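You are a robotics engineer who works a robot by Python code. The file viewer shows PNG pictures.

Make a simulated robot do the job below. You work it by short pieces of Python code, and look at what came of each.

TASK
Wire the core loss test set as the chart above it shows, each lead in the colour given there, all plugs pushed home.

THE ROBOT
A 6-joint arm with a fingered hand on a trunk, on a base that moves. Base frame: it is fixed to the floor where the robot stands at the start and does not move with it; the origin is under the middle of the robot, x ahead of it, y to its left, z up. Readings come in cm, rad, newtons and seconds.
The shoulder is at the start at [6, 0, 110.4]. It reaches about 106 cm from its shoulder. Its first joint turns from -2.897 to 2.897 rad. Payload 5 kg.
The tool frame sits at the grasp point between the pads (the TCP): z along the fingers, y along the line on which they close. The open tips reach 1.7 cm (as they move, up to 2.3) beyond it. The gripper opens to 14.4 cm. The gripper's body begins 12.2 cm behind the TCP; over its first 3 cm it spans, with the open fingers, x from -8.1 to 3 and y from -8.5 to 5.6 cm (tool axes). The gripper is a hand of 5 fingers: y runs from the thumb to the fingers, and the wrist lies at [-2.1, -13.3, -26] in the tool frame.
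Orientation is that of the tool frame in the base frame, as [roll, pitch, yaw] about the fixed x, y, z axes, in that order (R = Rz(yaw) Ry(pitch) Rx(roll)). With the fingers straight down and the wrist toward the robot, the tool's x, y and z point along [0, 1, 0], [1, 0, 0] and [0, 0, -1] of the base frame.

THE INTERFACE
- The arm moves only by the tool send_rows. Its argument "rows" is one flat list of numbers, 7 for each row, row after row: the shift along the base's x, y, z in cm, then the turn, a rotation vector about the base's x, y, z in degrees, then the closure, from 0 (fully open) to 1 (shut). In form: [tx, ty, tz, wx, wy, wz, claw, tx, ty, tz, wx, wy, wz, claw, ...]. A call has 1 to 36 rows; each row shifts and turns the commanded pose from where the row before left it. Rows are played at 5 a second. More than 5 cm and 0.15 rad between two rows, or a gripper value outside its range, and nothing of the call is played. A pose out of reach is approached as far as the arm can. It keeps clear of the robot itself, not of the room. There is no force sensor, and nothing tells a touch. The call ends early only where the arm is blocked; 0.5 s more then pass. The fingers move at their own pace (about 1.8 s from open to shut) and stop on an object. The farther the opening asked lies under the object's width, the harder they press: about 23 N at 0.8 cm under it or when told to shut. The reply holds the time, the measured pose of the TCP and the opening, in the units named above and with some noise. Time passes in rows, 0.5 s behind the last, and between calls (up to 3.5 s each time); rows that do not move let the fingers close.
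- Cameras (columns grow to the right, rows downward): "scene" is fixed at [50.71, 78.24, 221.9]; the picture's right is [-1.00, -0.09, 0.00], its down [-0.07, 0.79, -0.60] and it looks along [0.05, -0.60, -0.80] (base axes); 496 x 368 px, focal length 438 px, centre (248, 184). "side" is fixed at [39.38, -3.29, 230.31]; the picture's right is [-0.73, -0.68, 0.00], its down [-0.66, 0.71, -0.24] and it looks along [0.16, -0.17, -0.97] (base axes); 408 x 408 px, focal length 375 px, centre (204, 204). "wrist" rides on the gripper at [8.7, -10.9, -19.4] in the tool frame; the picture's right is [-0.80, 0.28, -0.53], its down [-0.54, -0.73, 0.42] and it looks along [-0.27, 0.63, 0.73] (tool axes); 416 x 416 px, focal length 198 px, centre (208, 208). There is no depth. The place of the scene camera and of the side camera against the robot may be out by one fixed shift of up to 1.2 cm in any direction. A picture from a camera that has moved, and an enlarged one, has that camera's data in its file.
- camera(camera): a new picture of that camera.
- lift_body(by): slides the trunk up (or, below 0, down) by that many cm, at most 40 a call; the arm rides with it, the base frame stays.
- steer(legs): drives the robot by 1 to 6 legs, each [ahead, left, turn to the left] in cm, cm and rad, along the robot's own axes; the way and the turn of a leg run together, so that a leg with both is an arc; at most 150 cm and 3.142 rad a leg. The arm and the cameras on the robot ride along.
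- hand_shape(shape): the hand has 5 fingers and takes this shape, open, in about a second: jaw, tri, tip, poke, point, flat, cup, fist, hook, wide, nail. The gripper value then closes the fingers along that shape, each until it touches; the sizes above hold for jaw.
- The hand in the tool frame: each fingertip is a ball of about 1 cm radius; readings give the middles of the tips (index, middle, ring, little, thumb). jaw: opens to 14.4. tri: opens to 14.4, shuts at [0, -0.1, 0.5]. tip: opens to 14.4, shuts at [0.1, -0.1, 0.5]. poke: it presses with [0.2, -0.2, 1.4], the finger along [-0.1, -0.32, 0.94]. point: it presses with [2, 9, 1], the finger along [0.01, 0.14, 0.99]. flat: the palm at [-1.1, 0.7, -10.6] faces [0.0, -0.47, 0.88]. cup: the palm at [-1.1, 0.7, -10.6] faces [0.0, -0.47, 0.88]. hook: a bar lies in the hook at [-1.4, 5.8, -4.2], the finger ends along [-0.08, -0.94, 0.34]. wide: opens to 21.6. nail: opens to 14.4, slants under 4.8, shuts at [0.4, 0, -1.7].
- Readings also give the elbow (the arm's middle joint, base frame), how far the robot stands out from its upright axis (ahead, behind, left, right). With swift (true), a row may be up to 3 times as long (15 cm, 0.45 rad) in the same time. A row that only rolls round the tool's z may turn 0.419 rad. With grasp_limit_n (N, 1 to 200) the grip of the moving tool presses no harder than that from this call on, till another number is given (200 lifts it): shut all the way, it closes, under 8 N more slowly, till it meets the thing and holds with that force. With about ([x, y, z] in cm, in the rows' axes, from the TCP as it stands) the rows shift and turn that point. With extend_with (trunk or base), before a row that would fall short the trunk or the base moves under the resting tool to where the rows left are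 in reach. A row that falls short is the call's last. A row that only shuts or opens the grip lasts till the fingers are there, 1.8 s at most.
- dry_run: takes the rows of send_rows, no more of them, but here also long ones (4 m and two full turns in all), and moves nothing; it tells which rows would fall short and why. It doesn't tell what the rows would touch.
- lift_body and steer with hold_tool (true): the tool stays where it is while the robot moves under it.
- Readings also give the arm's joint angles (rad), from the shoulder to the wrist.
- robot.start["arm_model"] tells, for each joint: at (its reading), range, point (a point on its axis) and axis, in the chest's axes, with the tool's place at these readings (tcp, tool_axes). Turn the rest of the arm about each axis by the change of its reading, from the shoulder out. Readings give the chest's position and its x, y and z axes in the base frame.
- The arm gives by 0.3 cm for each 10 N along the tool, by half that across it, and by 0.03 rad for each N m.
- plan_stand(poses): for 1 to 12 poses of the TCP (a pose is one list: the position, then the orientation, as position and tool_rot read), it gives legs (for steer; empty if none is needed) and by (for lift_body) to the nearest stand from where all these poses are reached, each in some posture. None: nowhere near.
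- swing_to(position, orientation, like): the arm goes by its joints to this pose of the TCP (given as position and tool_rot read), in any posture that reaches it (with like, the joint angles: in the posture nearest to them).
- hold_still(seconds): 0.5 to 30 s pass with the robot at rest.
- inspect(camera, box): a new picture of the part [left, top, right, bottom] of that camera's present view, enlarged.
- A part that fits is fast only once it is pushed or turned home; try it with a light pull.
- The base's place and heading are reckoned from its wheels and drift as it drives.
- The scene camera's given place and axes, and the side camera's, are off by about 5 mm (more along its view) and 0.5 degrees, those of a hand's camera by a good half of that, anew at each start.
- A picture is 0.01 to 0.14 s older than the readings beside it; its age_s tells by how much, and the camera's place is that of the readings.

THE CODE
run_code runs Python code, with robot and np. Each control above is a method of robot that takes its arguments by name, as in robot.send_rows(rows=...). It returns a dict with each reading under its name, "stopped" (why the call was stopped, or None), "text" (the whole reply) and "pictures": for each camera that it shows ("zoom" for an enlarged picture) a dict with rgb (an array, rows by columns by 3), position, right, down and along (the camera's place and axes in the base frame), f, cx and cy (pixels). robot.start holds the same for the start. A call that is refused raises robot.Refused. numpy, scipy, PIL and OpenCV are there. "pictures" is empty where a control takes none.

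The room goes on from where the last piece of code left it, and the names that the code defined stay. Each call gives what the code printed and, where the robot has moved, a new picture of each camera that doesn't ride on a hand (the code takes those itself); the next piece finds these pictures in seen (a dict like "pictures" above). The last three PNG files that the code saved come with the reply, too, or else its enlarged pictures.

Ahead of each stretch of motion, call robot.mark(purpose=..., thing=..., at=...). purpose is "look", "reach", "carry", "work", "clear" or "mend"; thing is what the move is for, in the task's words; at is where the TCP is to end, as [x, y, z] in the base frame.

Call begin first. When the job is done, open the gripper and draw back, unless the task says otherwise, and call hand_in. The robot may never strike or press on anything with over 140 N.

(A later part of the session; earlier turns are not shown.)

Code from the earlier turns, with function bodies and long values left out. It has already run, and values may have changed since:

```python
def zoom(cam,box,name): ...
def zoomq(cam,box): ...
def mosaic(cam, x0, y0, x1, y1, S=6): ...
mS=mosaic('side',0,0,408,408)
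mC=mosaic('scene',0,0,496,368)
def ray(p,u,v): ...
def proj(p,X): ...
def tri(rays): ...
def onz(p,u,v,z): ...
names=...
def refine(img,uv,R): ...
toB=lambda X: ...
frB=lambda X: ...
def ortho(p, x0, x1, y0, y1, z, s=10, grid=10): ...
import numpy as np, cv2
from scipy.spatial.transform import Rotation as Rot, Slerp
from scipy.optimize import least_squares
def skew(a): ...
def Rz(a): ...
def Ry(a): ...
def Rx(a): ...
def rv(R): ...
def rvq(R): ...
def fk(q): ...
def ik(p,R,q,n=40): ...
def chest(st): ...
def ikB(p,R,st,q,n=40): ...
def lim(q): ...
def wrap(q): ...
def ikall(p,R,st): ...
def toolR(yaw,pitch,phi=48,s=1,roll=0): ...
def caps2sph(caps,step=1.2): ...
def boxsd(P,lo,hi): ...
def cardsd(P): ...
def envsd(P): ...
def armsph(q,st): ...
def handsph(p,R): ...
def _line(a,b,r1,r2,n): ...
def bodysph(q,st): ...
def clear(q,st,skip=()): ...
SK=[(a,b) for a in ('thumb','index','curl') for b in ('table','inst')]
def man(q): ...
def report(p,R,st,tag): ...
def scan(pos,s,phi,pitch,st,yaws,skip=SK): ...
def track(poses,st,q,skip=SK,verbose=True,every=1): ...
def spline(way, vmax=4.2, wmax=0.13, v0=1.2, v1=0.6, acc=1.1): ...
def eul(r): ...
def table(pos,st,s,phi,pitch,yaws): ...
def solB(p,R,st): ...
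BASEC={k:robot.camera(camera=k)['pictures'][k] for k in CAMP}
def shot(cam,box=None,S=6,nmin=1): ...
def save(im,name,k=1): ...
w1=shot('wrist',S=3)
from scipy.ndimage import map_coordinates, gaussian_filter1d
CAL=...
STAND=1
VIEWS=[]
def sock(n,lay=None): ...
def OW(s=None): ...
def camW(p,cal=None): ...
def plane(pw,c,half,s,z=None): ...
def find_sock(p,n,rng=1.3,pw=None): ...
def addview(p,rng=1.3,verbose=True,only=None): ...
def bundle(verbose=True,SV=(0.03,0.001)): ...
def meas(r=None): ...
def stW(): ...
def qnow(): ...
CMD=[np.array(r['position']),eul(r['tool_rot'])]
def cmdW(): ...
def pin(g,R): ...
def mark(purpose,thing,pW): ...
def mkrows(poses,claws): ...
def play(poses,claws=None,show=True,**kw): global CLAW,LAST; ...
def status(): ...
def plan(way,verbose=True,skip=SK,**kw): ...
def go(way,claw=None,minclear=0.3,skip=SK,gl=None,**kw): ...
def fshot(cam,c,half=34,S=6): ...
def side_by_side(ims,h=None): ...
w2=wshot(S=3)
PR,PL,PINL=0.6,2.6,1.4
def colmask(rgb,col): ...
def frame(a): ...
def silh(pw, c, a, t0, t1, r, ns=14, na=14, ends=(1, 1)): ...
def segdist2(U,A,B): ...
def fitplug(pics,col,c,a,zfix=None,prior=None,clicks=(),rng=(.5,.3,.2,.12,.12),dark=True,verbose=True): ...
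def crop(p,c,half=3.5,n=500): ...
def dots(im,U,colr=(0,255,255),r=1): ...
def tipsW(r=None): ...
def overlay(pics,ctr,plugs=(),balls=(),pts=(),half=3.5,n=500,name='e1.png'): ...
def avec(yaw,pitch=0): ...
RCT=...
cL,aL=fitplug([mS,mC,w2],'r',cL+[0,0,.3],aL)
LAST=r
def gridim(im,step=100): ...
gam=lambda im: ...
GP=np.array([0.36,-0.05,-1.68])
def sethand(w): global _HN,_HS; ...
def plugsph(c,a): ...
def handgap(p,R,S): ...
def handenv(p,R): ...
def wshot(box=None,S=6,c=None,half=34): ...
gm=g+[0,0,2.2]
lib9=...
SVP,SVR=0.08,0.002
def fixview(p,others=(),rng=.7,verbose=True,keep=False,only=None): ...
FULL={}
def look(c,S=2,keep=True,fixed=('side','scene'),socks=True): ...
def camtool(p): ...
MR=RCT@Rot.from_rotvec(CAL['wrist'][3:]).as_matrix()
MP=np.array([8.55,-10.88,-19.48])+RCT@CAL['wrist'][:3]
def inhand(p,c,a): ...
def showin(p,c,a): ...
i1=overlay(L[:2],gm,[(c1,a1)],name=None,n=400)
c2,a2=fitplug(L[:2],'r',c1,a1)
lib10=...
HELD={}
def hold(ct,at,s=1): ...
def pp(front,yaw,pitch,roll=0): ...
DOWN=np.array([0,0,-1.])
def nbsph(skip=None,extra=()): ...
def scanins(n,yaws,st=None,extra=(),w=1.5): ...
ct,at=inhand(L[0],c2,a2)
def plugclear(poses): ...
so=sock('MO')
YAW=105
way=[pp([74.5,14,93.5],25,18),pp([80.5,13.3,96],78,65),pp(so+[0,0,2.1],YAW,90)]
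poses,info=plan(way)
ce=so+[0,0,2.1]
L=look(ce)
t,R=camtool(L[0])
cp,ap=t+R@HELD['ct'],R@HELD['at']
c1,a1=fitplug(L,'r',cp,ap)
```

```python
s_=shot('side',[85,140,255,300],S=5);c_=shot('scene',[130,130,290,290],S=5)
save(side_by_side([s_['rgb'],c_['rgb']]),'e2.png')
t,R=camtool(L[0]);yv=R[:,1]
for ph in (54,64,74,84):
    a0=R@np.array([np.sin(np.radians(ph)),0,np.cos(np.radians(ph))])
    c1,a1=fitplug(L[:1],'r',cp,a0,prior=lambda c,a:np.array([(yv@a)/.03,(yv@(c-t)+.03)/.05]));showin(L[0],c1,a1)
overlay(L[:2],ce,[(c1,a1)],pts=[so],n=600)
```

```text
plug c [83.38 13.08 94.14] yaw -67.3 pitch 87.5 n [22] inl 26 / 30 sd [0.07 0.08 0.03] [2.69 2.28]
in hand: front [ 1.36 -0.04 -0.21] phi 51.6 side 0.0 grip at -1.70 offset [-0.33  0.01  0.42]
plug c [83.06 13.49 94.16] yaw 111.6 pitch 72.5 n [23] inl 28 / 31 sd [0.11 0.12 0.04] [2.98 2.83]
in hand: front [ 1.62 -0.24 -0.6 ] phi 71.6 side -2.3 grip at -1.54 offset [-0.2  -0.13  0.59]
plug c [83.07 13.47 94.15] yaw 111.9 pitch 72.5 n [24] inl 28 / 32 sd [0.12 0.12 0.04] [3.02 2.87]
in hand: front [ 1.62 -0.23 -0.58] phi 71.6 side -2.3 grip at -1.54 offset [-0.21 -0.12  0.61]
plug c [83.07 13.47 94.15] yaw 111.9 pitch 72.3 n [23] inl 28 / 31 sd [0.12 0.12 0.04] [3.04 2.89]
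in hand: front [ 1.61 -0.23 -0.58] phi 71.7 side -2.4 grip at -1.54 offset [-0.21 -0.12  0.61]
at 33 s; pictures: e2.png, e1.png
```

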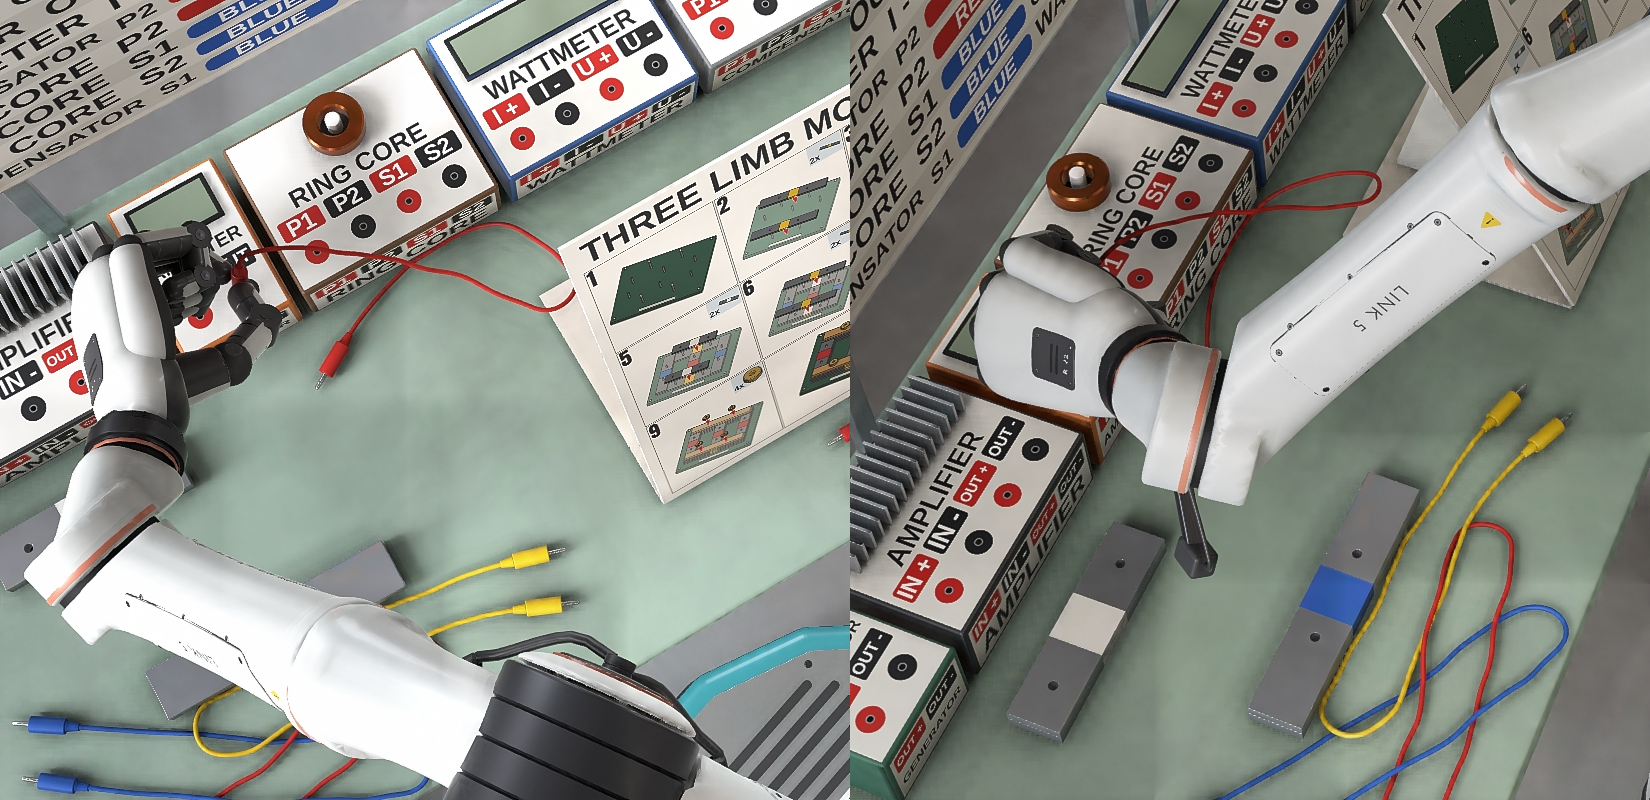

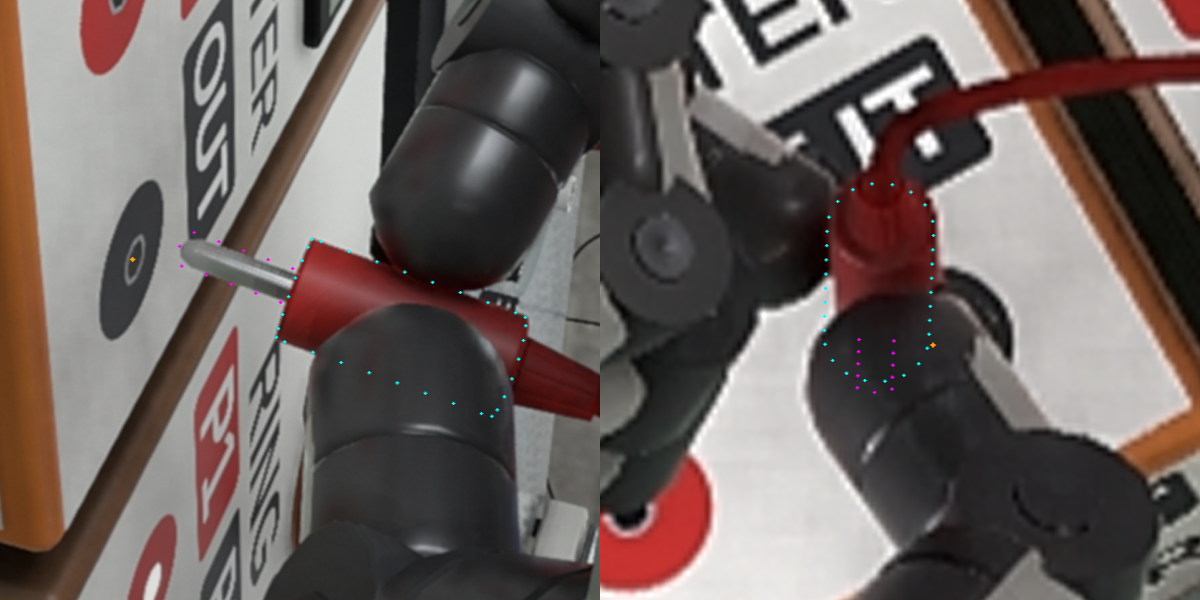

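```python
lib11=r'''
PARTS={'body':(-2.6,0,.6,.6),'rel':(-3.8,-2.6,.26,.42),'pin':(0,1.4,.2,.2)}
def model(pw,c,a):
    # outline points: X, outward N, kind; hidden ones dropped
    u,v=frame(a);e=pw['position']-(c-a);ed=e/np.linalg.norm(e);ang=np.arctan2(e@v,e@u);rad=lambda x:np.cos(x)*u+np.sin(x)*v;X=[];N=[];K=[]
    def side(k,ts):
        t0,t1,r0,r1=PARTS[k]
        for sg in (1,-1):
            n=rad(ang+sg*np.pi/2)
            for t in ts:X.append(c+a*t+n*(r0+(r1-r0)*(t-t0)/(t1-t0)));N.append(n);K.append(k)
    side('body',np.linspace(-2.5,-.1,14));side('rel',np.linspace(-3.7,-2.75,6));side('pin',np.linspace(.15,1.1,7))
    for t,sg in ((-PL,-1),(0,1)):
        off=np.pi if (sg*a)@e>0 else 0
        for x in np.linspace(-1.35,1.35,16):
            n=rad(ang+off+x);m=np.cross(np.cross(a,n),ed);m/=np.linalg.norm(m)
            if m@(n*PR+sg*a*.3)<0:m=-m
            X.append(c+a*t+PR*n);N.append(m);K.append('body')
    ap=a-(a@ed)*ed;ap/=np.linalg.norm(ap);sd=np.cross(ap,ed)
    for x in (-.9,-.45,0,.45,.9):
        m=np.cos(x)*ap+np.sin(x)*sd;X.append(c+a*(PINL-.18)+.18*m);N.append(m);K.append('pin')
    X=np.array(X);N=np.array(N);K=np.array(K);U=proj(pw,X+.1*N);vis=np.ones(len(X),bool);an=np.linspace(0,6.283,16,endpoint=False)
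    ring=np.array([rad(x) for x in an])
    hulls={}
    for k,(t0,t1,r0,r1) in list(PARTS.items())+[('cab',(-5,-3.8,.2,.2))]:
        hulls[k]=cv2.convexHull(proj(pw,np.vstack([c+a*t0+r0*ring,c+a*t1+r1*ring])).astype(np.float32))
    for i in range(len(X)):
        for k,h in hulls.items():
            if k!=K[i] and cv2.pointPolygonTest(h,(float(U[i,0]),float(U[i,1])),False)>=0:vis[i]=False
    return X[vis],N[vis],K[vis]
def occluded(pw,X,S,marg=.08):
    if S is None:return np.zeros(len(X),bool)
    d=pw['position']-X;D=np.linalg.norm(d,axis=1);d/=D[:,None];w=S[None,:,:3]-X[:,None];t=np.einsum('ijk,ik->ij',w,d)
    return ((np.sqrt(np.maximum((w**2).sum(-1)-t**2,0))<S[None,:,3]+marg)&(t>.15)&(t<D[:,None]-3)).any(1)
def handnow(p=None):
    # hand and arm spheres as they stand, for hiding outline points
    t,R=camtool(p) if p is not None else meas();ft=np.array(LAST['fingertips']);sethand(ft[0,1]-ft[4,1]-2.0)
    return np.vstack([handsph(t,R),bodysph(qnow(),stW())[0]])
EDG={}
def fit2(pics,col,c,a,occ=None,zfix=None,prior=None,clicks=(),rng=(.45,.3,.2,.12,.1),verbose=True,usepin=True):
    c=np.array(c,float);a=np.array(a,float);a/=np.linalg.norm(a);PW=[camW(p) for p in pics];c0,a0=c.copy(),a.copy();MK=[]
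    for pw in PW:
        u,v=proj(pw,c);k=pw['f']/np.linalg.norm(c-pw['position']);h=int(6*k);x0=max(0,int(u)-h);y0=max(0,int(v)-h);sub=pw['rgb'][y0:max(y0+2,int(v)+h),x0:max(x0+2,int(u)+h)]
        if sub.size==0:sub=np.zeros((2,2,3),np.uint8)
        MK.append((x0,y0,cv2.GaussianBlur(colmask(sub,col),(0,0),.6),cv2.GaussianBlur(sub.astype(np.float32),(0,0),.5)))
    for R_ in rng:
        obs=[]
        for ii,(pw,(x0,y0,mk,sub)) in enumerate(zip(PW,MK)):
            X,N,K=model(pw,c,a);U=proj(pw,X);n2=proj(pw,X+.01*N)-U;sc=np.linalg.norm(n2,axis=1)/.01;n2/=np.linalg.norm(n2,axis=1)[:,None]
            ok=~occluded(pw,X,occ)
            ts=np.linspace(-R_-.12,R_+.12,61);dt=ts[1]-ts[0];S=U[:,None]+n2[:,None]*(ts[None]*sc[:,None])[...,None];co=[S[...,1]-y0,S[...,0]-x0]
            M=map_coordinates(mk,co,order=1,cval=np.nan);RGB=np.stack([map_coordinates(sub[...,i],co,order=1) for i in range(3)],-1)
            w=max(2,int((.07 if pw['cam']=='wrist' else .11)/dt));keep=[];tgt=[];wt=[]
            for i in range(len(U)):
                if not ok[i] or np.isnan(M[i]).any():continue
                if K[i]=='pin':
                    if not usepin or R_>.21:continue
                    gm=np.linalg.norm(gaussian_filter1d(RGB[i],(.02 if pw['cam']=='wrist' else .04)/dt,axis=0,order=1),axis=1)/dt
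                    pk=[j for j in range(3,58) if gm[j]>=gm[j-1] and gm[j]>gm[j+1] and gm[j]>(350 if pw['cam']=='wrist' else 250) and abs(ts[j])<R_]
                    if not pk:continue
                    j=max(pk,key=lambda j:np.sqrt(gm[j])*np.exp(-.5*((ts[j]-.02)/(.6*R_))**2));keep.append(i);tgt.append(U[i]+n2[i]*ts[j]*sc[i]);wt.append(.6);continue
                best=None
                for j in range(w,61-w):
                    if M[i,j-1]>=.17>M[i,j] and M[i,j-w]>.21 and M[i,min(60,j+w)]<.12 and (best is None or abs(ts[j])<abs(ts[best])):best=j
                if best is None:continue
                j=best;lo=max(0,j-w-w//2);ci=RGB[i,lo];co_=RGB[i,min(60,j+w)];d=ci-co_;al=(RGB[i,lo:j+w+1]-co_)@d/(d@d+1e-6)
                keep.append(i);tgt.append(U[i]+n2[i]*(ts[lo]+(al.clip(0,1).sum()-.5)*dt)*sc[i]);wt.append(1 if K[i]=='body' else .7)
            obs.append((np.array(keep,int),np.array(tgt).reshape(-1,2),n2,sc,X,np.array(wt)))
        u,v=frame(a)
        def par(x):
            aa=a+x[3]*u+x[4]*v;return c+x[:3],aa/np.linalg.norm(aa)
        fs=1.5 if R_<.25 else 4
        rob=lambda r:np.sign(r)*fs*np.sqrt(np.log1p((r/fs)**2))
        def res(x):
            cc,aa=par(x[:5]);o=[];Rr=Rot.from_rotvec(np.cross(a,aa)).as_matrix()
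            for i,(pw,(keep,tgt,n2,sc,X,wt)) in enumerate(zip(PW,obs)):
                if len(keep):o.append(rob(wt*(((proj(pw,(X[keep]-c)@Rr.T+cc)-tgt)*n2[keep]).sum(1)/sc[keep]-x[5+i])/(0.02 if pw['cam']=='wrist' else 0.045)))
            for i,t,uv in clicks:
                pw=PW[i];k=pw['f']/((c-pw['position'])@pw['along']);o.append((proj(pw,cc+t*aa)-uv)/k/(0.015 if pw['cam']=='wrist' else 0.035))
            o.append((cc-c0)/2);o.append((aa-a0)/.5);o.append(x[5:]/.012)
            if zfix is not None:o.append([(cc[2]-zfix)/.03,aa[2]/.01])
            if prior is not None:o.append(prior(cc,aa))
            return np.concatenate(o)
        f=least_squares(res,np.zeros(5+len(PW)),x_scale=.05);c,a=par(f.x)
    C=np.linalg.pinv(f.jac.T@f.jac);Jt=np.c_[np.eye(3),PINL*u,PINL*v];ne=sum(len(o[0]) for o in obs)
    EDG.update(obs=obs,pics=list(pics),tipsd=np.sqrt(np.diag(Jt@C[:5,:5]@Jt.T)),inl=int((np.abs(f.fun[:ne])<1.5).sum()),n=ne)
    if verbose:print('plug c',c,'yaw %.1f pitch %.1f'%(np.degrees(np.arctan2(a[1],a[0])),np.degrees(-np.arcsin(a[2]))),'n',[len(o[0]) for o in obs],'inl',EDG['inl'],'tip sd',EDG['tipsd'],'ang sd',np.degrees(np.sqrt(np.diag(C))[3:5]))
    return c,a
def overlay(pics,ctr,plugs=(),balls=(),pts=(),half=3.5,n=500,name='e1.png',g=.8):
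    ims=[]
    for p in pics:
        q=crop(p,ctr,half,n);pw=camW(q);im=(255*(q['rgb']/255.)**g).astype(np.uint8)
        for c,a in plugs:
            X,N,K=model(pw,c,a);dots(im,proj(pw,X[K!='pin']));dots(im,proj(pw,X[K=='pin']),(255,0,255))
        for b in balls:
            e=b-pw['position'];u,v=frame(e/np.linalg.norm(e));an=np.linspace(0,6.283,24,endpoint=False)[:,None];dots(im,proj(pw,b+.93*(np.cos(an)*u+np.sin(an)*v)),(0,255,0))
        for x in pts:dots(im,proj(pw,x),(255,160,0),2)
        ims.append(im)
    if name:save(np.hstack(ims),name)
    return np.hstack(ims)
def gripprior(p,k=1.):
    t,R=camtool(p)
    def pr(c,a):
        ct=R.T@(c-t);at=R.T@a;off=ct+((GP-ct)@at)*at-GP
        return np.array([at[1]/.045,(off[1]+.0)/.08,(np.hypot(off[0],off[2])-.76)/.1])*k
    return pr
'''
open('lib11.py','w').write(lib11);exec(lib11)
print('table plug');cc,aa=fit2([w2,mS,mC],'r',cL,aL);i0=overlay([w2],cL-aL,[(cc,aa)],name=None)
occ=handnow(L[0])
for pr in (None,gripprior(L[0])):
    c2,a2=fit2(L[:2],'r',c1,a1,occ=occ,prior=pr);showin(L[0],c2,a2);print('tip-socket',c2+PINL*a2-so)
save(np.hstack([i0,overlay(L[:2],ce+[0,0,1],[(c2,a2)],pts=[so],name=None)]),'e1.png')
```

```text
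table plug
plug c [73.03 14.3  86.59] yaw 8.4 pitch 0.5 n [68, 73, 66] inl 193 tip sd [0.01 0.01 0.04] ang sd [0.28 0.82]
plug c [83.11 13.43 94.16] yaw 114.6 pitch 70.5 n [60, 27] inl 81 tip sd [0.07 0.08 0.04] ang sd [1.24 1.13]
in hand: front [ 1.58 -0.21 -0.54] phi 73.4 side -3.4 grip at -1.50 offset [-0.22 -0.07  0.71]
tip-socket [-0.42  0.82  0.8 ]
plug c [83.14 13.39 94.14] yaw 113.4 pitch 71.5 n [60, 28] inl 84 tip sd [0.07 0.07 0.03] ang sd [1.11 1.01]
in hand: front [ 1.57 -0.18 -0.49] phi 72.4 side -2.9 grip at -1.52 offset [-0.23 -0.06  0.73]
tip-socket [-0.36  0.76  0.78]
at 33 s; pictures: e1.png
```

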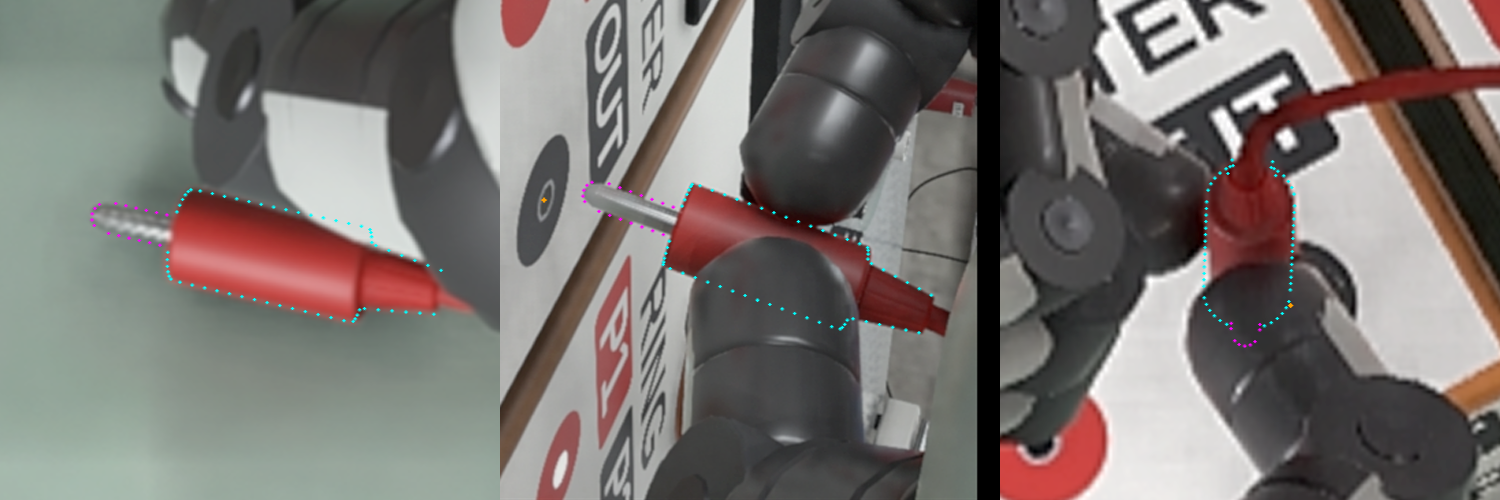

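```python
def shifted(dp=(0,0,0),w=(0,0,0),about=None):
    # commanded pose turned by rotation vector w about a point (world), then shifted
    p,R=cmdW();Q=Rot.from_rotvec(w).as_matrix();o=p if about is None else np.asarray(about,float)
    return o+Q@(p-o)+np.asarray(dp,float),Q@R
def upright(a):
    x=np.cross(a,DOWN);return x/(np.linalg.norm(x)+1e-9)*np.arcsin(min(1,np.linalg.norm(x)))
tip=c2+PINL*a2;w=upright(a2)*0.6
tgt=shifted(so+[0,0,.45]-tip,w,tip)
mark('carry','red lead to AMMETER OUT',tgt[0])
hold(*inhand(L[0],c2,a2))
go([tgt],vmax=2,wmax=.08)
L=look(ce);t,R=camtool(L[0]);cp,ap=t+R@HELD['ct'],R@HELD['at'];print('pred tip',cp+PINL*ap-so,ap)
c2,a2=fit2(L[:2],'r',cp,ap,occ=handnow(L[0]),prior=gripprior(L[0]));showin(L[0],c2,a2);print('tip-socket',c2+PINL*a2-so)
overlay(L,ce+[0,0,.5],[(c2,a2)],pts=[so]);
```

```text
n 4 lim 0.87 clear (np.float64(3.2), 'index', 'fins', 3)
t 34.1 pinch [83.31 13.43 95.53] err [ 0.07 -0.13  0.  ] [ 0.18  0.3  -0.1 ] w 0.39 tips [0.5, 1.14, -1.61] [0.35, -1.53, -1.69] q [-0.37  0.92  1.46  1.97 -1.33 -1.71] z 116.75
sockets 3 dv [ 0.2  -0.07  0.14] [-0.03 -0.07  0.06] rms 0.2
pred tip [-0.01 -0.01  0.53] [-0.06  0.12 -0.99]
plug c [83.55 12.68 93.9 ] yaw 75.8 pitch 87.5 n [49, 28] inl 73 tip sd [0.03 0.03 0.01] ang sd [0.66 0.64]
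in hand: front [ 1.53 -0.09 -0.28] phi 67.3 side -0.3 grip at -1.62 offset [-0.33 -0.03  0.78]
tip-socket [ 0.23 -0.3   0.47]
at 34 s; pictures: scene, side, e1.png
```

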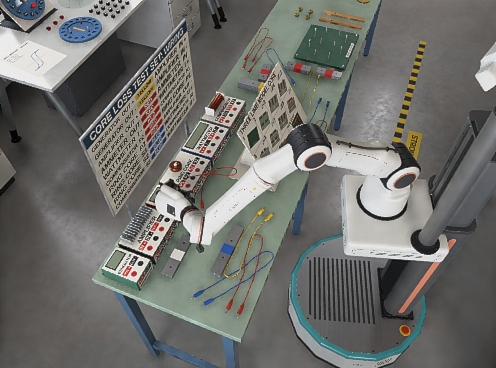

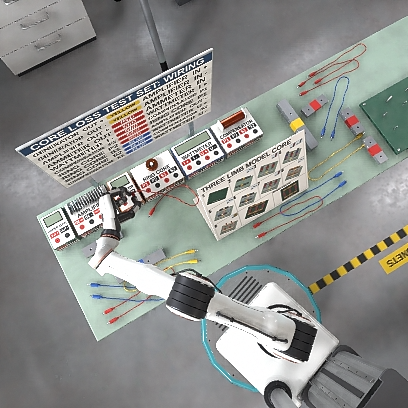

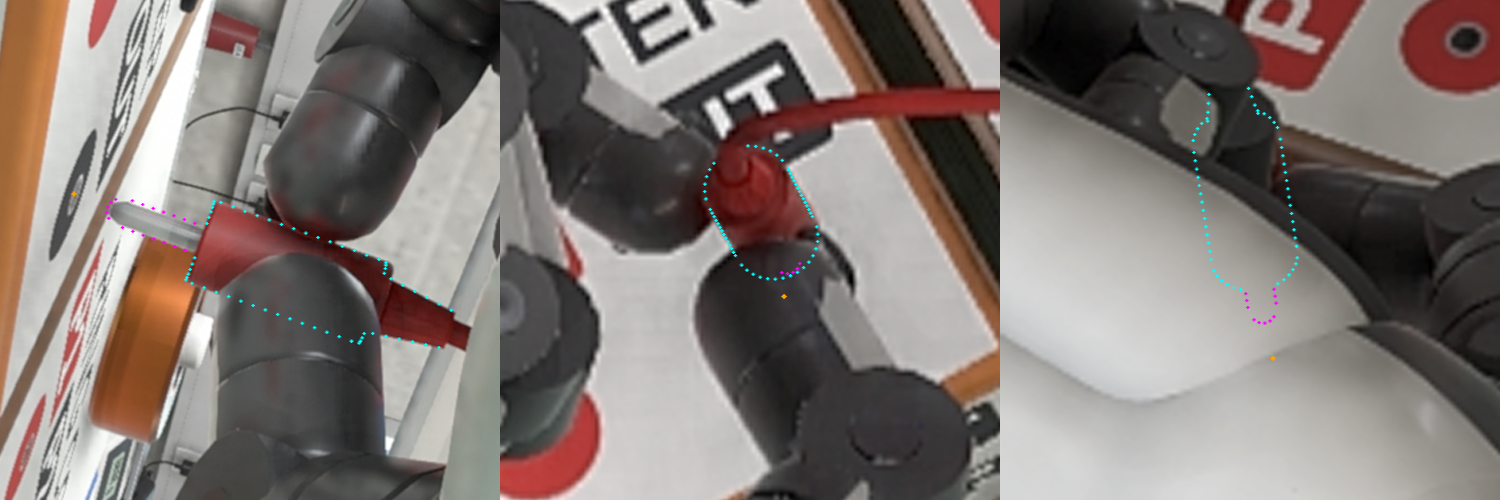

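```python
Lprev=L;ct,at=inhand(L[0],c2,a2);hold(ct+[.01,-.02,-.05],at+[.01,-.01,-.02])
t,R=camtool(L[0]);tip=t+R@(HELD['ct']+PINL*HELD['at']);ax=R@HELD['at']
w=rv(Rz(np.radians(-30))@Rot.from_rotvec(upright(ax)).as_matrix())
tgt=shifted(so+[0,0,.45]-tip,w,tip);mid=shifted((so+[0,0,.55]-tip)*.5,w/2,tip)
mark('carry','red lead to AMMETER OUT',tgt[0])
sethand(.9);go([mid,tgt])
L=look(ce);t,R=camtool(L[0]);cp,ap=t+R@HELD['ct'],R@HELD['at'];print('pred tip',cp+PINL*ap-so,ap)
c2,a2=fit2(L,'r',cp,ap,occ=handnow(L[0]),prior=gripprior(L[0],.3));showin(L[0],c2,a2);print('tip-socket',c2+PINL*a2-so)
overlay(L,ce+[0,0,.5],[(c2,a2)],pts=[so],half=3);
```

```text
n 8 lim 0.24 clear (np.float64(1.2), 'cam', 'inst', 7)
t 36.2 pinch [83.48 13.92 95.46] err [-0.07 -0.06  0.02] [0.19 0.35 0.11] w 0.37 tips [0.46, 1.26, -1.61] [0.25, -1.57, -1.76] q [-0.36  1.46  0.45  2.62 -2.07 -1.8 ] z 116.75
sockets 3 dv [0.26 0.03 0.15] [ 0.03 -0.04  0.03] rms 0.2
pred tip [0.01 0.17 0.43] [-0. -0. -1.]
plug c [83.37 13.14 93.88] yaw -92.8 pitch 88.2 n [61, 29, 10] inl 91 tip sd [0.01 0.03 0.01] ang sd [0.7  0.24]
in hand: front [ 1.51 -0.07 -0.28] phi 66.9 side -0.4 grip at -1.60 offset [-0.33 -0.01  0.77]
tip-socket [0.04 0.06 0.45]
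at 36 s; pictures: scene, side, e1.png
```

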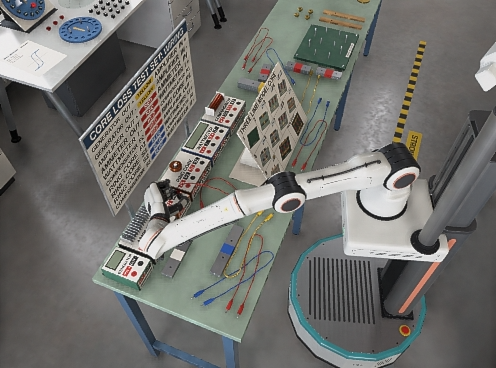

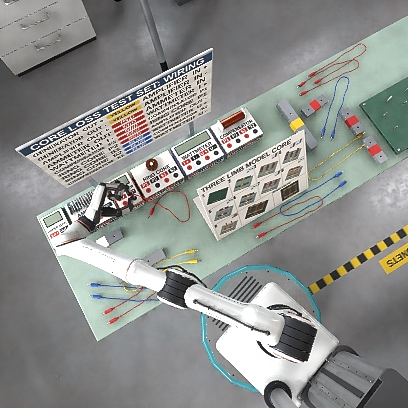

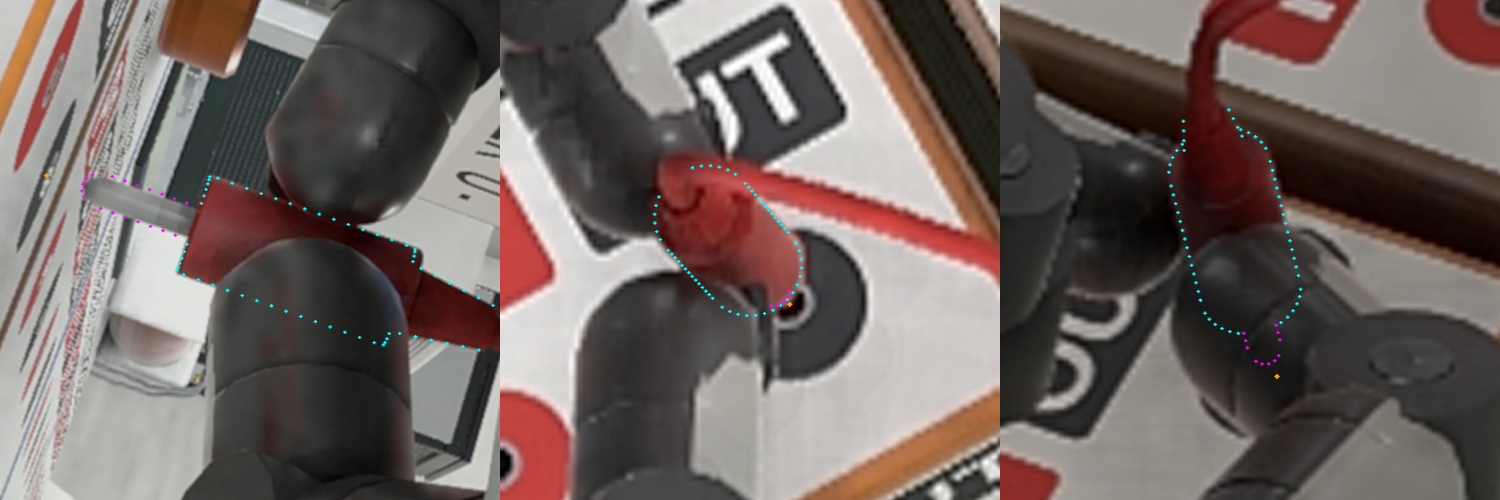

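```python
ct,at=inhand(L[0],c2,a2);hold(ct,at)
tip=c2+PINL*a2
w=rv(Rz(np.radians(12))@Rot.from_rotvec(upright(a2)).as_matrix())
# offset between commanded pose and camera-derived pose
t,R=camtool(L[0]);pc,Rc=cmdW();print('cam-cmd',t-pc,np.degrees(rv(R@Rc.T)))
tipc=pc+Rc@(ct+PINL*at);print('tip by cmd',tipc-so)
tgt=shifted(so+[0,0,.15]-tip,w,tipc)
p_,R_=tgt;print(handenv(p_-[0,0,1.6],R_))
mark('work','plug into AMMETER OUT',tgt[0])
go([tgt])
L=look(ce);t,R=camtool(L[0]);cp,ap=t+R@HELD['ct'],R@HELD['at'];print('pred tip',cp+PINL*ap-so,ap)
c2,a2=fit2(L,'r',cp,ap,occ=handnow(L[0]),prior=gripprior(L[0],1));showin(L[0],c2,a2);print('tip-socket',c2+PINL*a2-so)
overlay(L,ce+[0,0,0],[(c2,a2)],pts=[so],half=3);
```

```text
cam-cmd [0.04 0.02 0.02] [0.07 0.15 0.15]
tip by cmd [0.01 0.04 0.43]
{'palm': (2.12, 'fins'), 'thumb': (0.52, 'inst'), 'index': (0.55, 'inst'), 'curl': (2.87, 'inst'), 'cam': (2.76, 'wh')}
n 5 lim 0.3 clear (np.float64(2.1), 'palm', 'fins', 0)
t 37.6 pinch [83.32 13.65 95.19] err [-0.02 -0.21  0.03] [-0.25  0.06 -0.07] w 0.39 tips [0.46, 1.26, -1.61] [0.35, -1.49, -1.73] q [-0.38  1.16  1.01  2.37 -1.71 -1.77] z 116.75
no sockets seen
pred tip [-0.26 -0.26 -0.06] [ 0.   -0.01 -1.  ]
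plug c [83.04 12.91 93.34] yaw 23.9 pitch 89.7 n [52, 24, 3] inl 72 tip sd [0.02 0.04 0.01] ang sd [0.74 0.39]
in hand: front [ 1.59 -0.1  -0.39] phi 67.4 side -0.2 grip at -1.63 offset [-0.28 -0.05  0.67]
tip-socket [-0.28 -0.12 -0.09]
at 38 s; pictures: scene, side, e1.png
```

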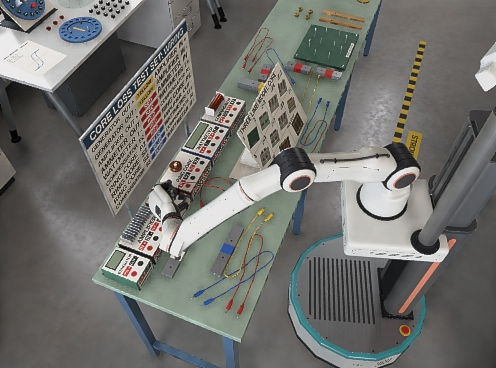

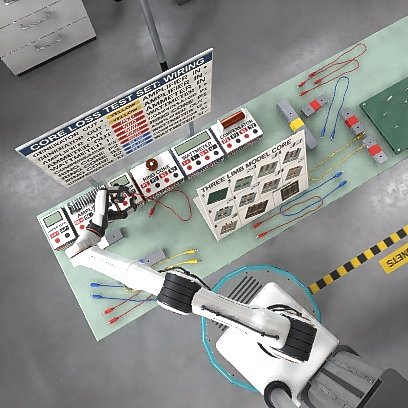

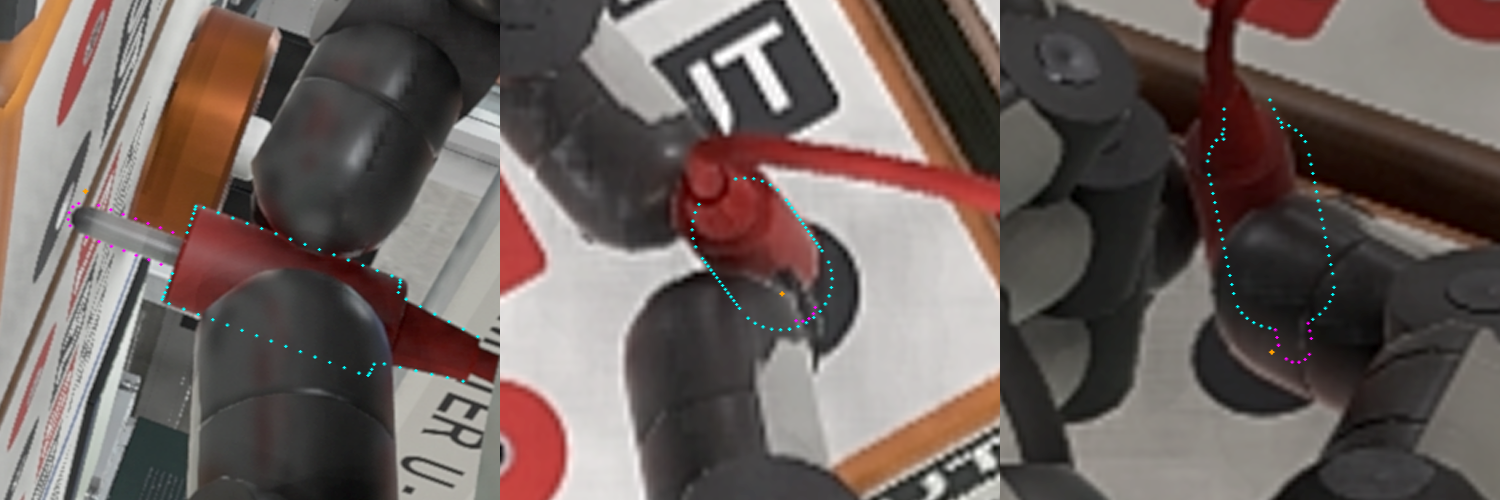

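```python
lib12=r'''
CALW0=CAL['wrist'].copy()
def usecmd(p):
    # replace the noisy given place of the hand camera by the one that follows from the commanded pose
    if 'raw' not in p:p['raw']={k:p[k] for k in ('position','right','down','along')}
    t,R=p['cmd'];Rc=R@RCT;p.update(position=t+R@MP0,right=Rc[:,0],down=Rc[:,1],along=Rc[:,2]);p.pop('dv',None);return p
MP0=np.array([8.55,-10.88,-19.48])
def setmount():
    global MR,MP
    MR=RCT@Rot.from_rotvec(CAL['wrist'][3:]).as_matrix();MP=MP0+RCT@CAL['wrist'][:3]
_wshot=wshot
def wshot(box=None,S=6,c=None,half=34):
    if c is not None:
        b=usecmd(dict(BASEC['wrist'],cam='wrist',stand=STAND,cmd=CMD));u,v=proj(camW(b),c);box=[u-half,v-half,u+half,v+half]
    p=shot('wrist',box,S) if S>1 else dict(robot.camera(camera='wrist')['pictures']['wrist'],cam='wrist',S=1)
    p['stand']=STAND;p['read']=LAST;p['cmd']=(CMD[0].copy(),CMD[1].copy());return usecmd(p)
SVP,SVR=0.06,0.002
'''
open('lib12.py','w').write(lib12);exec(lib12)
for v in VIEWS:
    if v['cam']=='wrist':
        print(len(v['obs']),'cmd' in v,end=' ')
        if 'cmd' in v:
            t,R=v['cmd'];print('raw-cmd',np.array(v['position'])-(t+R@MP0),end='');usecmd(v)
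        print()
VIEWS[:]=[v for v in VIEWS if v['cam']!='wrist' or 'cmd' in v or v is w1 or v is w2]
bundle(SV=(0.06,0.002));setmount()
print([np.round(v['dv'][:3],2) for v in VIEWS if 'dv' in v])
so=sock('MO')
usecmd(L[0]);t,R=camtool(L[0]);cp,ap=t+R@HELD['ct'],R@HELD['at'];print('pred tip',cp+PINL*ap-so,ap)
c2,a2=fit2(L,'r',cp,ap,occ=handnow(L[0]),prior=gripprior(L[0],1));showin(L[0],c2,a2);print('tip-socket',c2+PINL*a2-so)
overlay(L,ce+[0,0,0],[(c2,a2)],pts=[so],half=3);
```

```text
20 False 
15 False 
3 False 
14 True raw-cmd [-0.08  0.07 -0.05]
15 True raw-cmd [-0.21 -0.2  -0.15]
15 True raw-cmd [-0.21 -0.19 -0.17]
9 True raw-cmd [-0.19 -0.13 -0.21]
3 True raw-cmd [-0.11 -0.06 -0.03]
3 True raw-cmd [-0.28 -0.02 -0.09]
wrist [-0.092 -0.17  -0.149] [ 0.168 -0.013  0.06 ] sd [0.044 0.042 0.074]
side [ 0.489 -0.24  -0.081] [-0.008 -0.234  0.023] sd [0.219 0.338 0.37 ]
scene [0.285 0.702 0.585] [ 0.345 -0.124  0.195] sd [0.339 0.23  0.429]
lay [ 4.013  6.094 92.118] [0.011 0.017 0.054] stands {0: array([-0., -0.,  0.]), 1: array([ 0.532, -1.389,  0.003])}
rms [0.3, 0.4, 0.3, 0.1, 0.1, 0.1, 0.1, 0.2, 0.3, 0.2] dv 0.08239213503833995 0.002312886034825926
[array([-0.  ,  0.02,  0.06]), array([0.01, 0.07, 0.08]), array([-0.01,  0.06, -0.03]), array([-0.02, -0.07, -0.05]), array([-0.01, -0.07, -0.06]), array([ 0.03, -0.03, -0.03]), array([ 0.02, -0.04,  0.05]), array([-0.02,  0.06, -0.  ])]
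pred tip [ 0.06 -0.07  0.04] [ 0. -0. -1.]
plug c [83.39 12.9  93.62] yaw -47.5 pitch 88.2 n [52, 35, 17] inl 93 tip sd [0.02 0.03 0.01] ang sd [0.61 0.33]
in hand: front [ 1.43 -0.06 -0.27] phi 65.7 side 0.7 grip at -1.56 offset [-0.35 -0.03  0.77]
tip-socket [ 0.09 -0.14  0.11]
at 38 s; pictures: e1.png
```

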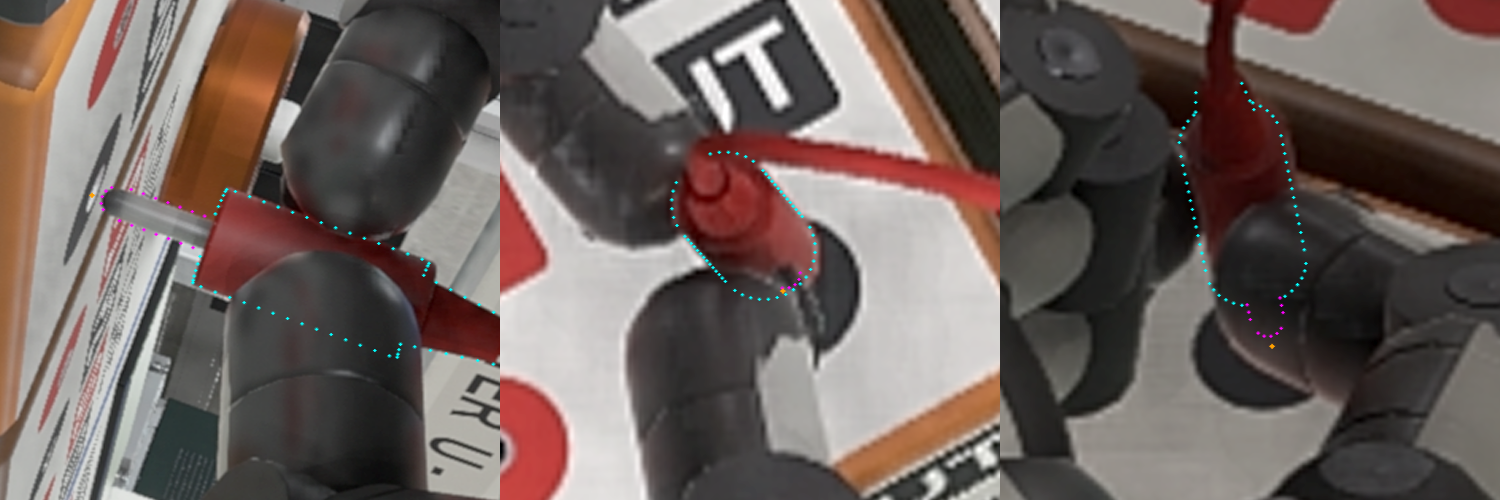

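```python
mark('work','plug into AMMETER OUT',cmdW()[0]-[0,0,1.6])
play([shifted([-.03,.08,0]),shifted([-.03,.08,-.25]),shifted([-.03,.08,-.5]),shifted([-.03,.08,-.8])])
L=look(ce,socks=False);t,R=camtool(L[0]);cp,ap=t+R@HELD['ct'],R@HELD['at'];print('pred tip',cp+PINL*ap-so,ap)
overlay(L,ce+[0,0,-.5],[(cp,ap)],pts=[so],half=3);
```

```text
t 38.8 pinch [83.45 13.83 94.36] err [ 0.05 -0.03  0.  ] [-0.25  0.06 -0.18] w 0.39 tips [0.46, 1.26, -1.61] [0.32, -1.49, -1.72] q [-0.38  1.19  0.99  2.37 -1.71 -1.77] z 116.75
pred tip [ 0.03  0.01 -0.76] [ 0. -0. -1.]
at 39 s; pictures: scene, side, e1.png
```

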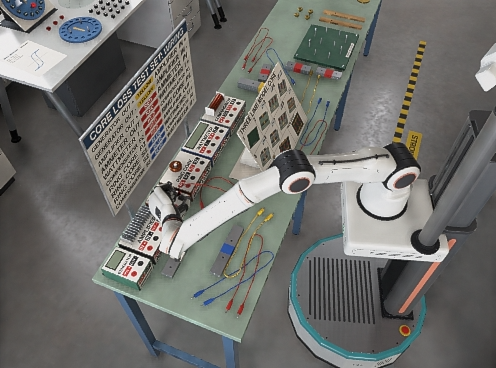

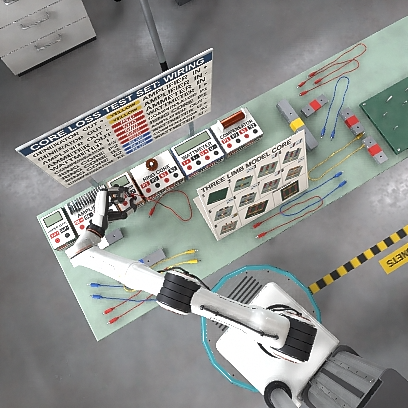

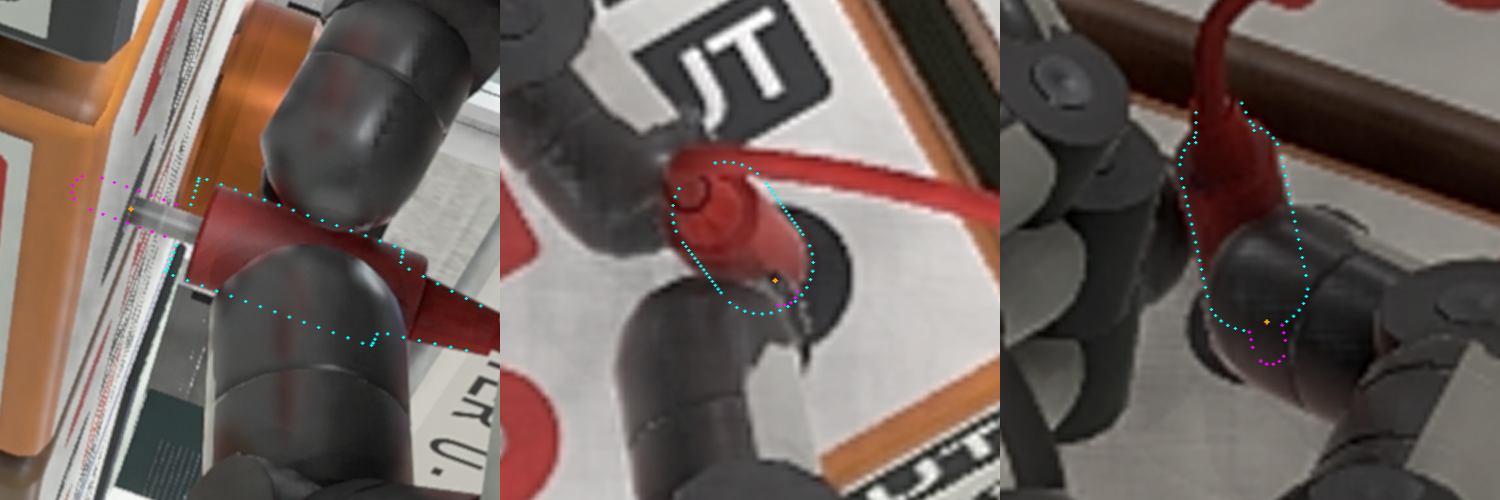

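```python
play([shifted([0,0,0]),shifted([0,0,0])]+[shifted([0,0,-z]) for z in (.3,.6,.85,1.05)],1.0,grasp_limit_n=22)
L=look(ce,socks=False);t,R=camtool(L[0]);cp,ap=t+R@HELD['ct'],R@HELD['at'];print('pred tip',cp+PINL*ap-so,ap)
overlay(L,so+[0,0,1.2],[(so,DOWN)],pts=[so],half=3);
```

```text
t 40.4 pinch [83.31 13.75 93.84] err [-0.09 -0.11  0.53] [-0.26 -0.06 -0.03] w 0.26 tips [0.49, 1.18, -1.47] [0.18, -1.46, -1.81] q [-0.38  1.2   0.99  2.37 -1.71 -1.76] z 116.76
pred tip [ 0.03  0.01 -1.81] [ 0. -0. -1.]
at 40 s; pictures: scene, side, e1.png
```

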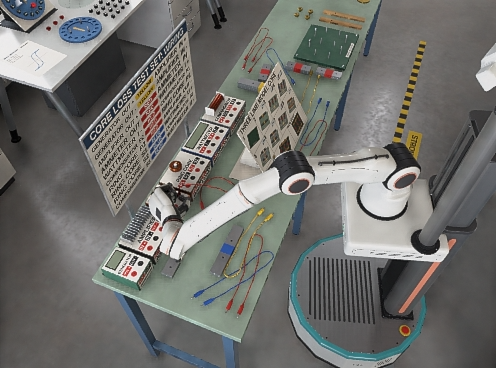

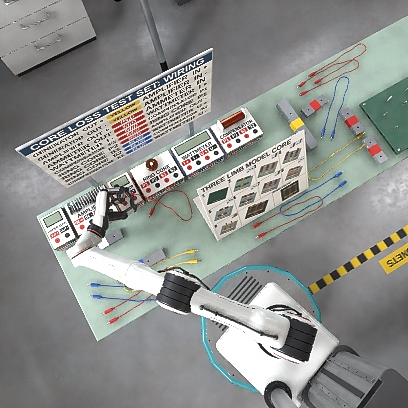

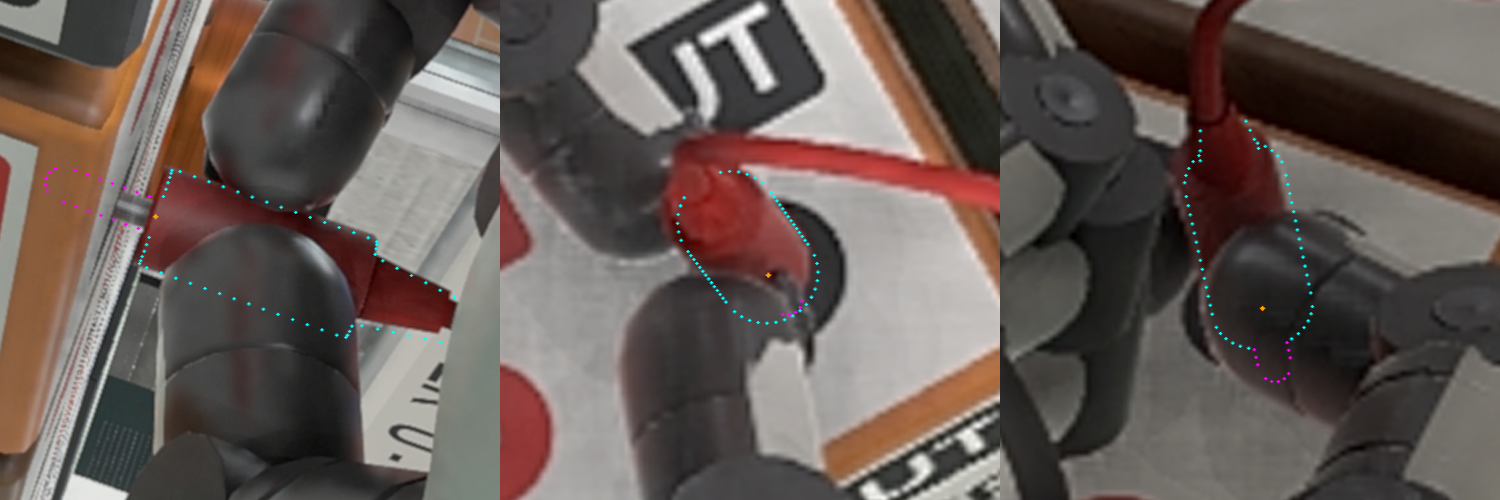

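```python
lib13=r'''
def sockedges(p,n,pw,R_=.35):
    # edge points of a socket's ring in the picture (works at grazing angles)
    c=sock(n);an=np.linspace(0,6.283,48,endpoint=False);N=np.c_[np.cos(an),np.sin(an),0*an];X=c+.95*N;U=proj(pw,X);k=pw['f']/((c-pw['position'])@pw['along'])
    T=np.roll(U,-1,0)-np.roll(U,1,0);n2=np.c_[T[:,1],-T[:,0]];n2/=np.linalg.norm(n2,axis=1)[:,None]+1e-9;n2*=np.sign(((U-U.mean(0))*n2).sum(1))[:,None]
    return X,U,n2,k
def viewshift(p,ns,occ=None,R_=.5):
    # slide each ring's outline over the picture to where it matches best
    pw=camW(p);g=cv2.GaussianBlur(p['rgb'][...,1].astype(np.float32),(0,0),.7);H,W=g.shape;out={}
    for n in ns:
        c=sock(n)
        if (c-pw['position'])@pw['along']<4:continue
        X,U,n2,k=sockedges(p,n,pw);ok=~occluded(pw,X,occ,.1)
        if ok.sum()<26 or U.min()<R_*k or (U.max(0)>[W-R_*k,H-R_*k]).any():continue
        e=pw['position']-c;el=e[2]/np.linalg.norm(e)
        if el*k<2.5:continue
        d=max(1.,min(.06*k,.4*el*k));U=U[ok];n2=n2[ok]
        def score(sh):
            A=U[None]+sh[:,None];o=A+d*n2;i=A-d*n2
            return np.clip(map_coordinates(g,[o[...,1],o[...,0]],order=1)-map_coordinates(g,[i[...,1],i[...,0]],order=1),-40,130).mean(1)
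        b=np.zeros(2)
        for rr,m in ((R_*k,31),(R_*k/12,13)):
            s=np.linspace(-rr,rr,m);sh=np.stack(np.meshgrid(s,s),-1).reshape(-1,2)+b;sc=score(sh);b=sh[sc.argmax()]
        if sc.max()>32:out[n]=(proj(pw,c)+b,sc.max())
    return out
def fixview(p,others=(),rng=.45,verbose=True,keep=False,occ=None,sig=None,d0=None):
    p.pop('dv',None)
    if d0 is not None:p['dv']=np.r_[d0,0,0,0]
    obs={}
    for q in [p]+list(others):
        if d0 is not None:q['dv']=p['dv']
        for n,(uv,sc) in viewshift(q,[n for n in names if n not in FULL],occ,rng).items():obs[n]=(uv+.5-[q['cx'],q['cy']])/q['f']*p['f']+[p['cx'],p['cy']]-.5
    p['obs']=obs;sig=np.array([SVP]*3) if sig is None else np.array(sig)
    if obs:
        X=np.array([sock(n) for n in obs]);U=np.array(list(obs.values()))
        def res(d):return np.r_[((proj(camW(dict(p,dv=d)),X)-U)/(0.0007*p['f'])).ravel(),d[:3]/sig,d[3:]/SVR]
        f=least_squares(res,p.get('dv',np.zeros(6)),loss='soft_l1',f_scale=2,x_scale=[.1]*3+[.002]*3);p['dv']=f.x
        for o in others:o['dv']=f.x
        e=np.linalg.norm(f.fun[:-6].reshape(-1,2),axis=1);p['obs']={n:u for (n,u),x in zip(obs.items(),e) if x<3}
        if verbose:print('sockets',len(p['obs']),'/',len(obs),'dvW',OW()[0]@f.x[:3],np.degrees(f.x[3:]),'med %.1f'%np.median(e))
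        if keep and len(p['obs'])>3:VIEWS.append(p)
    elif verbose:print('no sockets seen')
def look(c,S=2,keep=False,fixed=('side','scene'),socks=True,sig=None,d0=None,rng=.45):
    w=wshot(c=c)
    if socks:
        pw=camW(w);X=np.array([sock(n) for n in names if n not in FULL]+[sock('G+')]);U=proj(pw,X);U=(U+.5-[pw['cx'],pw['cy']])/w['S']+208
        D=np.linalg.norm(X-pw['position'],axis=1);ok=((X-pw['position'])@pw['along']>5)&(U>5).all(1)&(U<411).all(1)&(D<max(50,D.min()+20))
        if ok.any():
            U=U[ok];wf=wshot(box=[*(U.min(0)-16).clip(0,416),*(U.max(0)+16).clip(0,416)],S=S+2 if np.ptp(U,axis=0).max()<170 else S+1);w['full']=wf
            fixview(wf,[w],keep=keep,occ=handnow(w),sig=sig,d0=d0,rng=rng)
    return [w]+[fshot(k,c) for k in fixed]
'''
open('lib13.py','w').write(lib13);exec(lib13)
L[0]['dv']=np.r_[0,0,.48,0,0,0]
occ=handnow(L[0])
c2,a2=fit2(L,'r',so+[0,0,.45],DOWN,occ=occ,usepin=False);showin(L[0],c2,a2);print('front',c2-so,'axis',a2,'at mouth',c2+a2*(c2[2]-so[2])-so)
c3,a3=fit2(L[1:],'r',c2,a2,occ=occ,usepin=False,prior=lambda c,a:np.r_[(c+a*(c[2]-so[2])-so)[:2]/.02,(c[2]-so[2]-.45)/.05]);print('front',c3-so,'axis',a3)
overlay(L,so+[0,0,1.5],[(c3,a3)],pts=[so],half=2.6);
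```

```text
plug c [83.35 12.99 92.47] yaw -93.5 pitch 87.8 n [35, 29, 21] inl 71 tip sd [0.03 0.04 0.01] ang sd [0.66 0.48]
in hand: front [ 1.24 -0.07 -0.36] phi 64.8 side -0.6 grip at -1.36 offset [-0.35 -0.    0.74]
front [ 0.02 -0.02  0.35] axis [-0.   -0.04 -1.  ] at mouth [ 0.02 -0.03  0.  ]
plug c [83.35 13.01 92.54] yaw -124.3 pitch 88.0 n [31, 22] inl 51 tip sd [0.03 0.02 0.04] ang sd [0.44 0.51]
front [0.02 0.   0.43] axis [-0.02 -0.03 -1.  ]
at 40 s; pictures: e1.png
```

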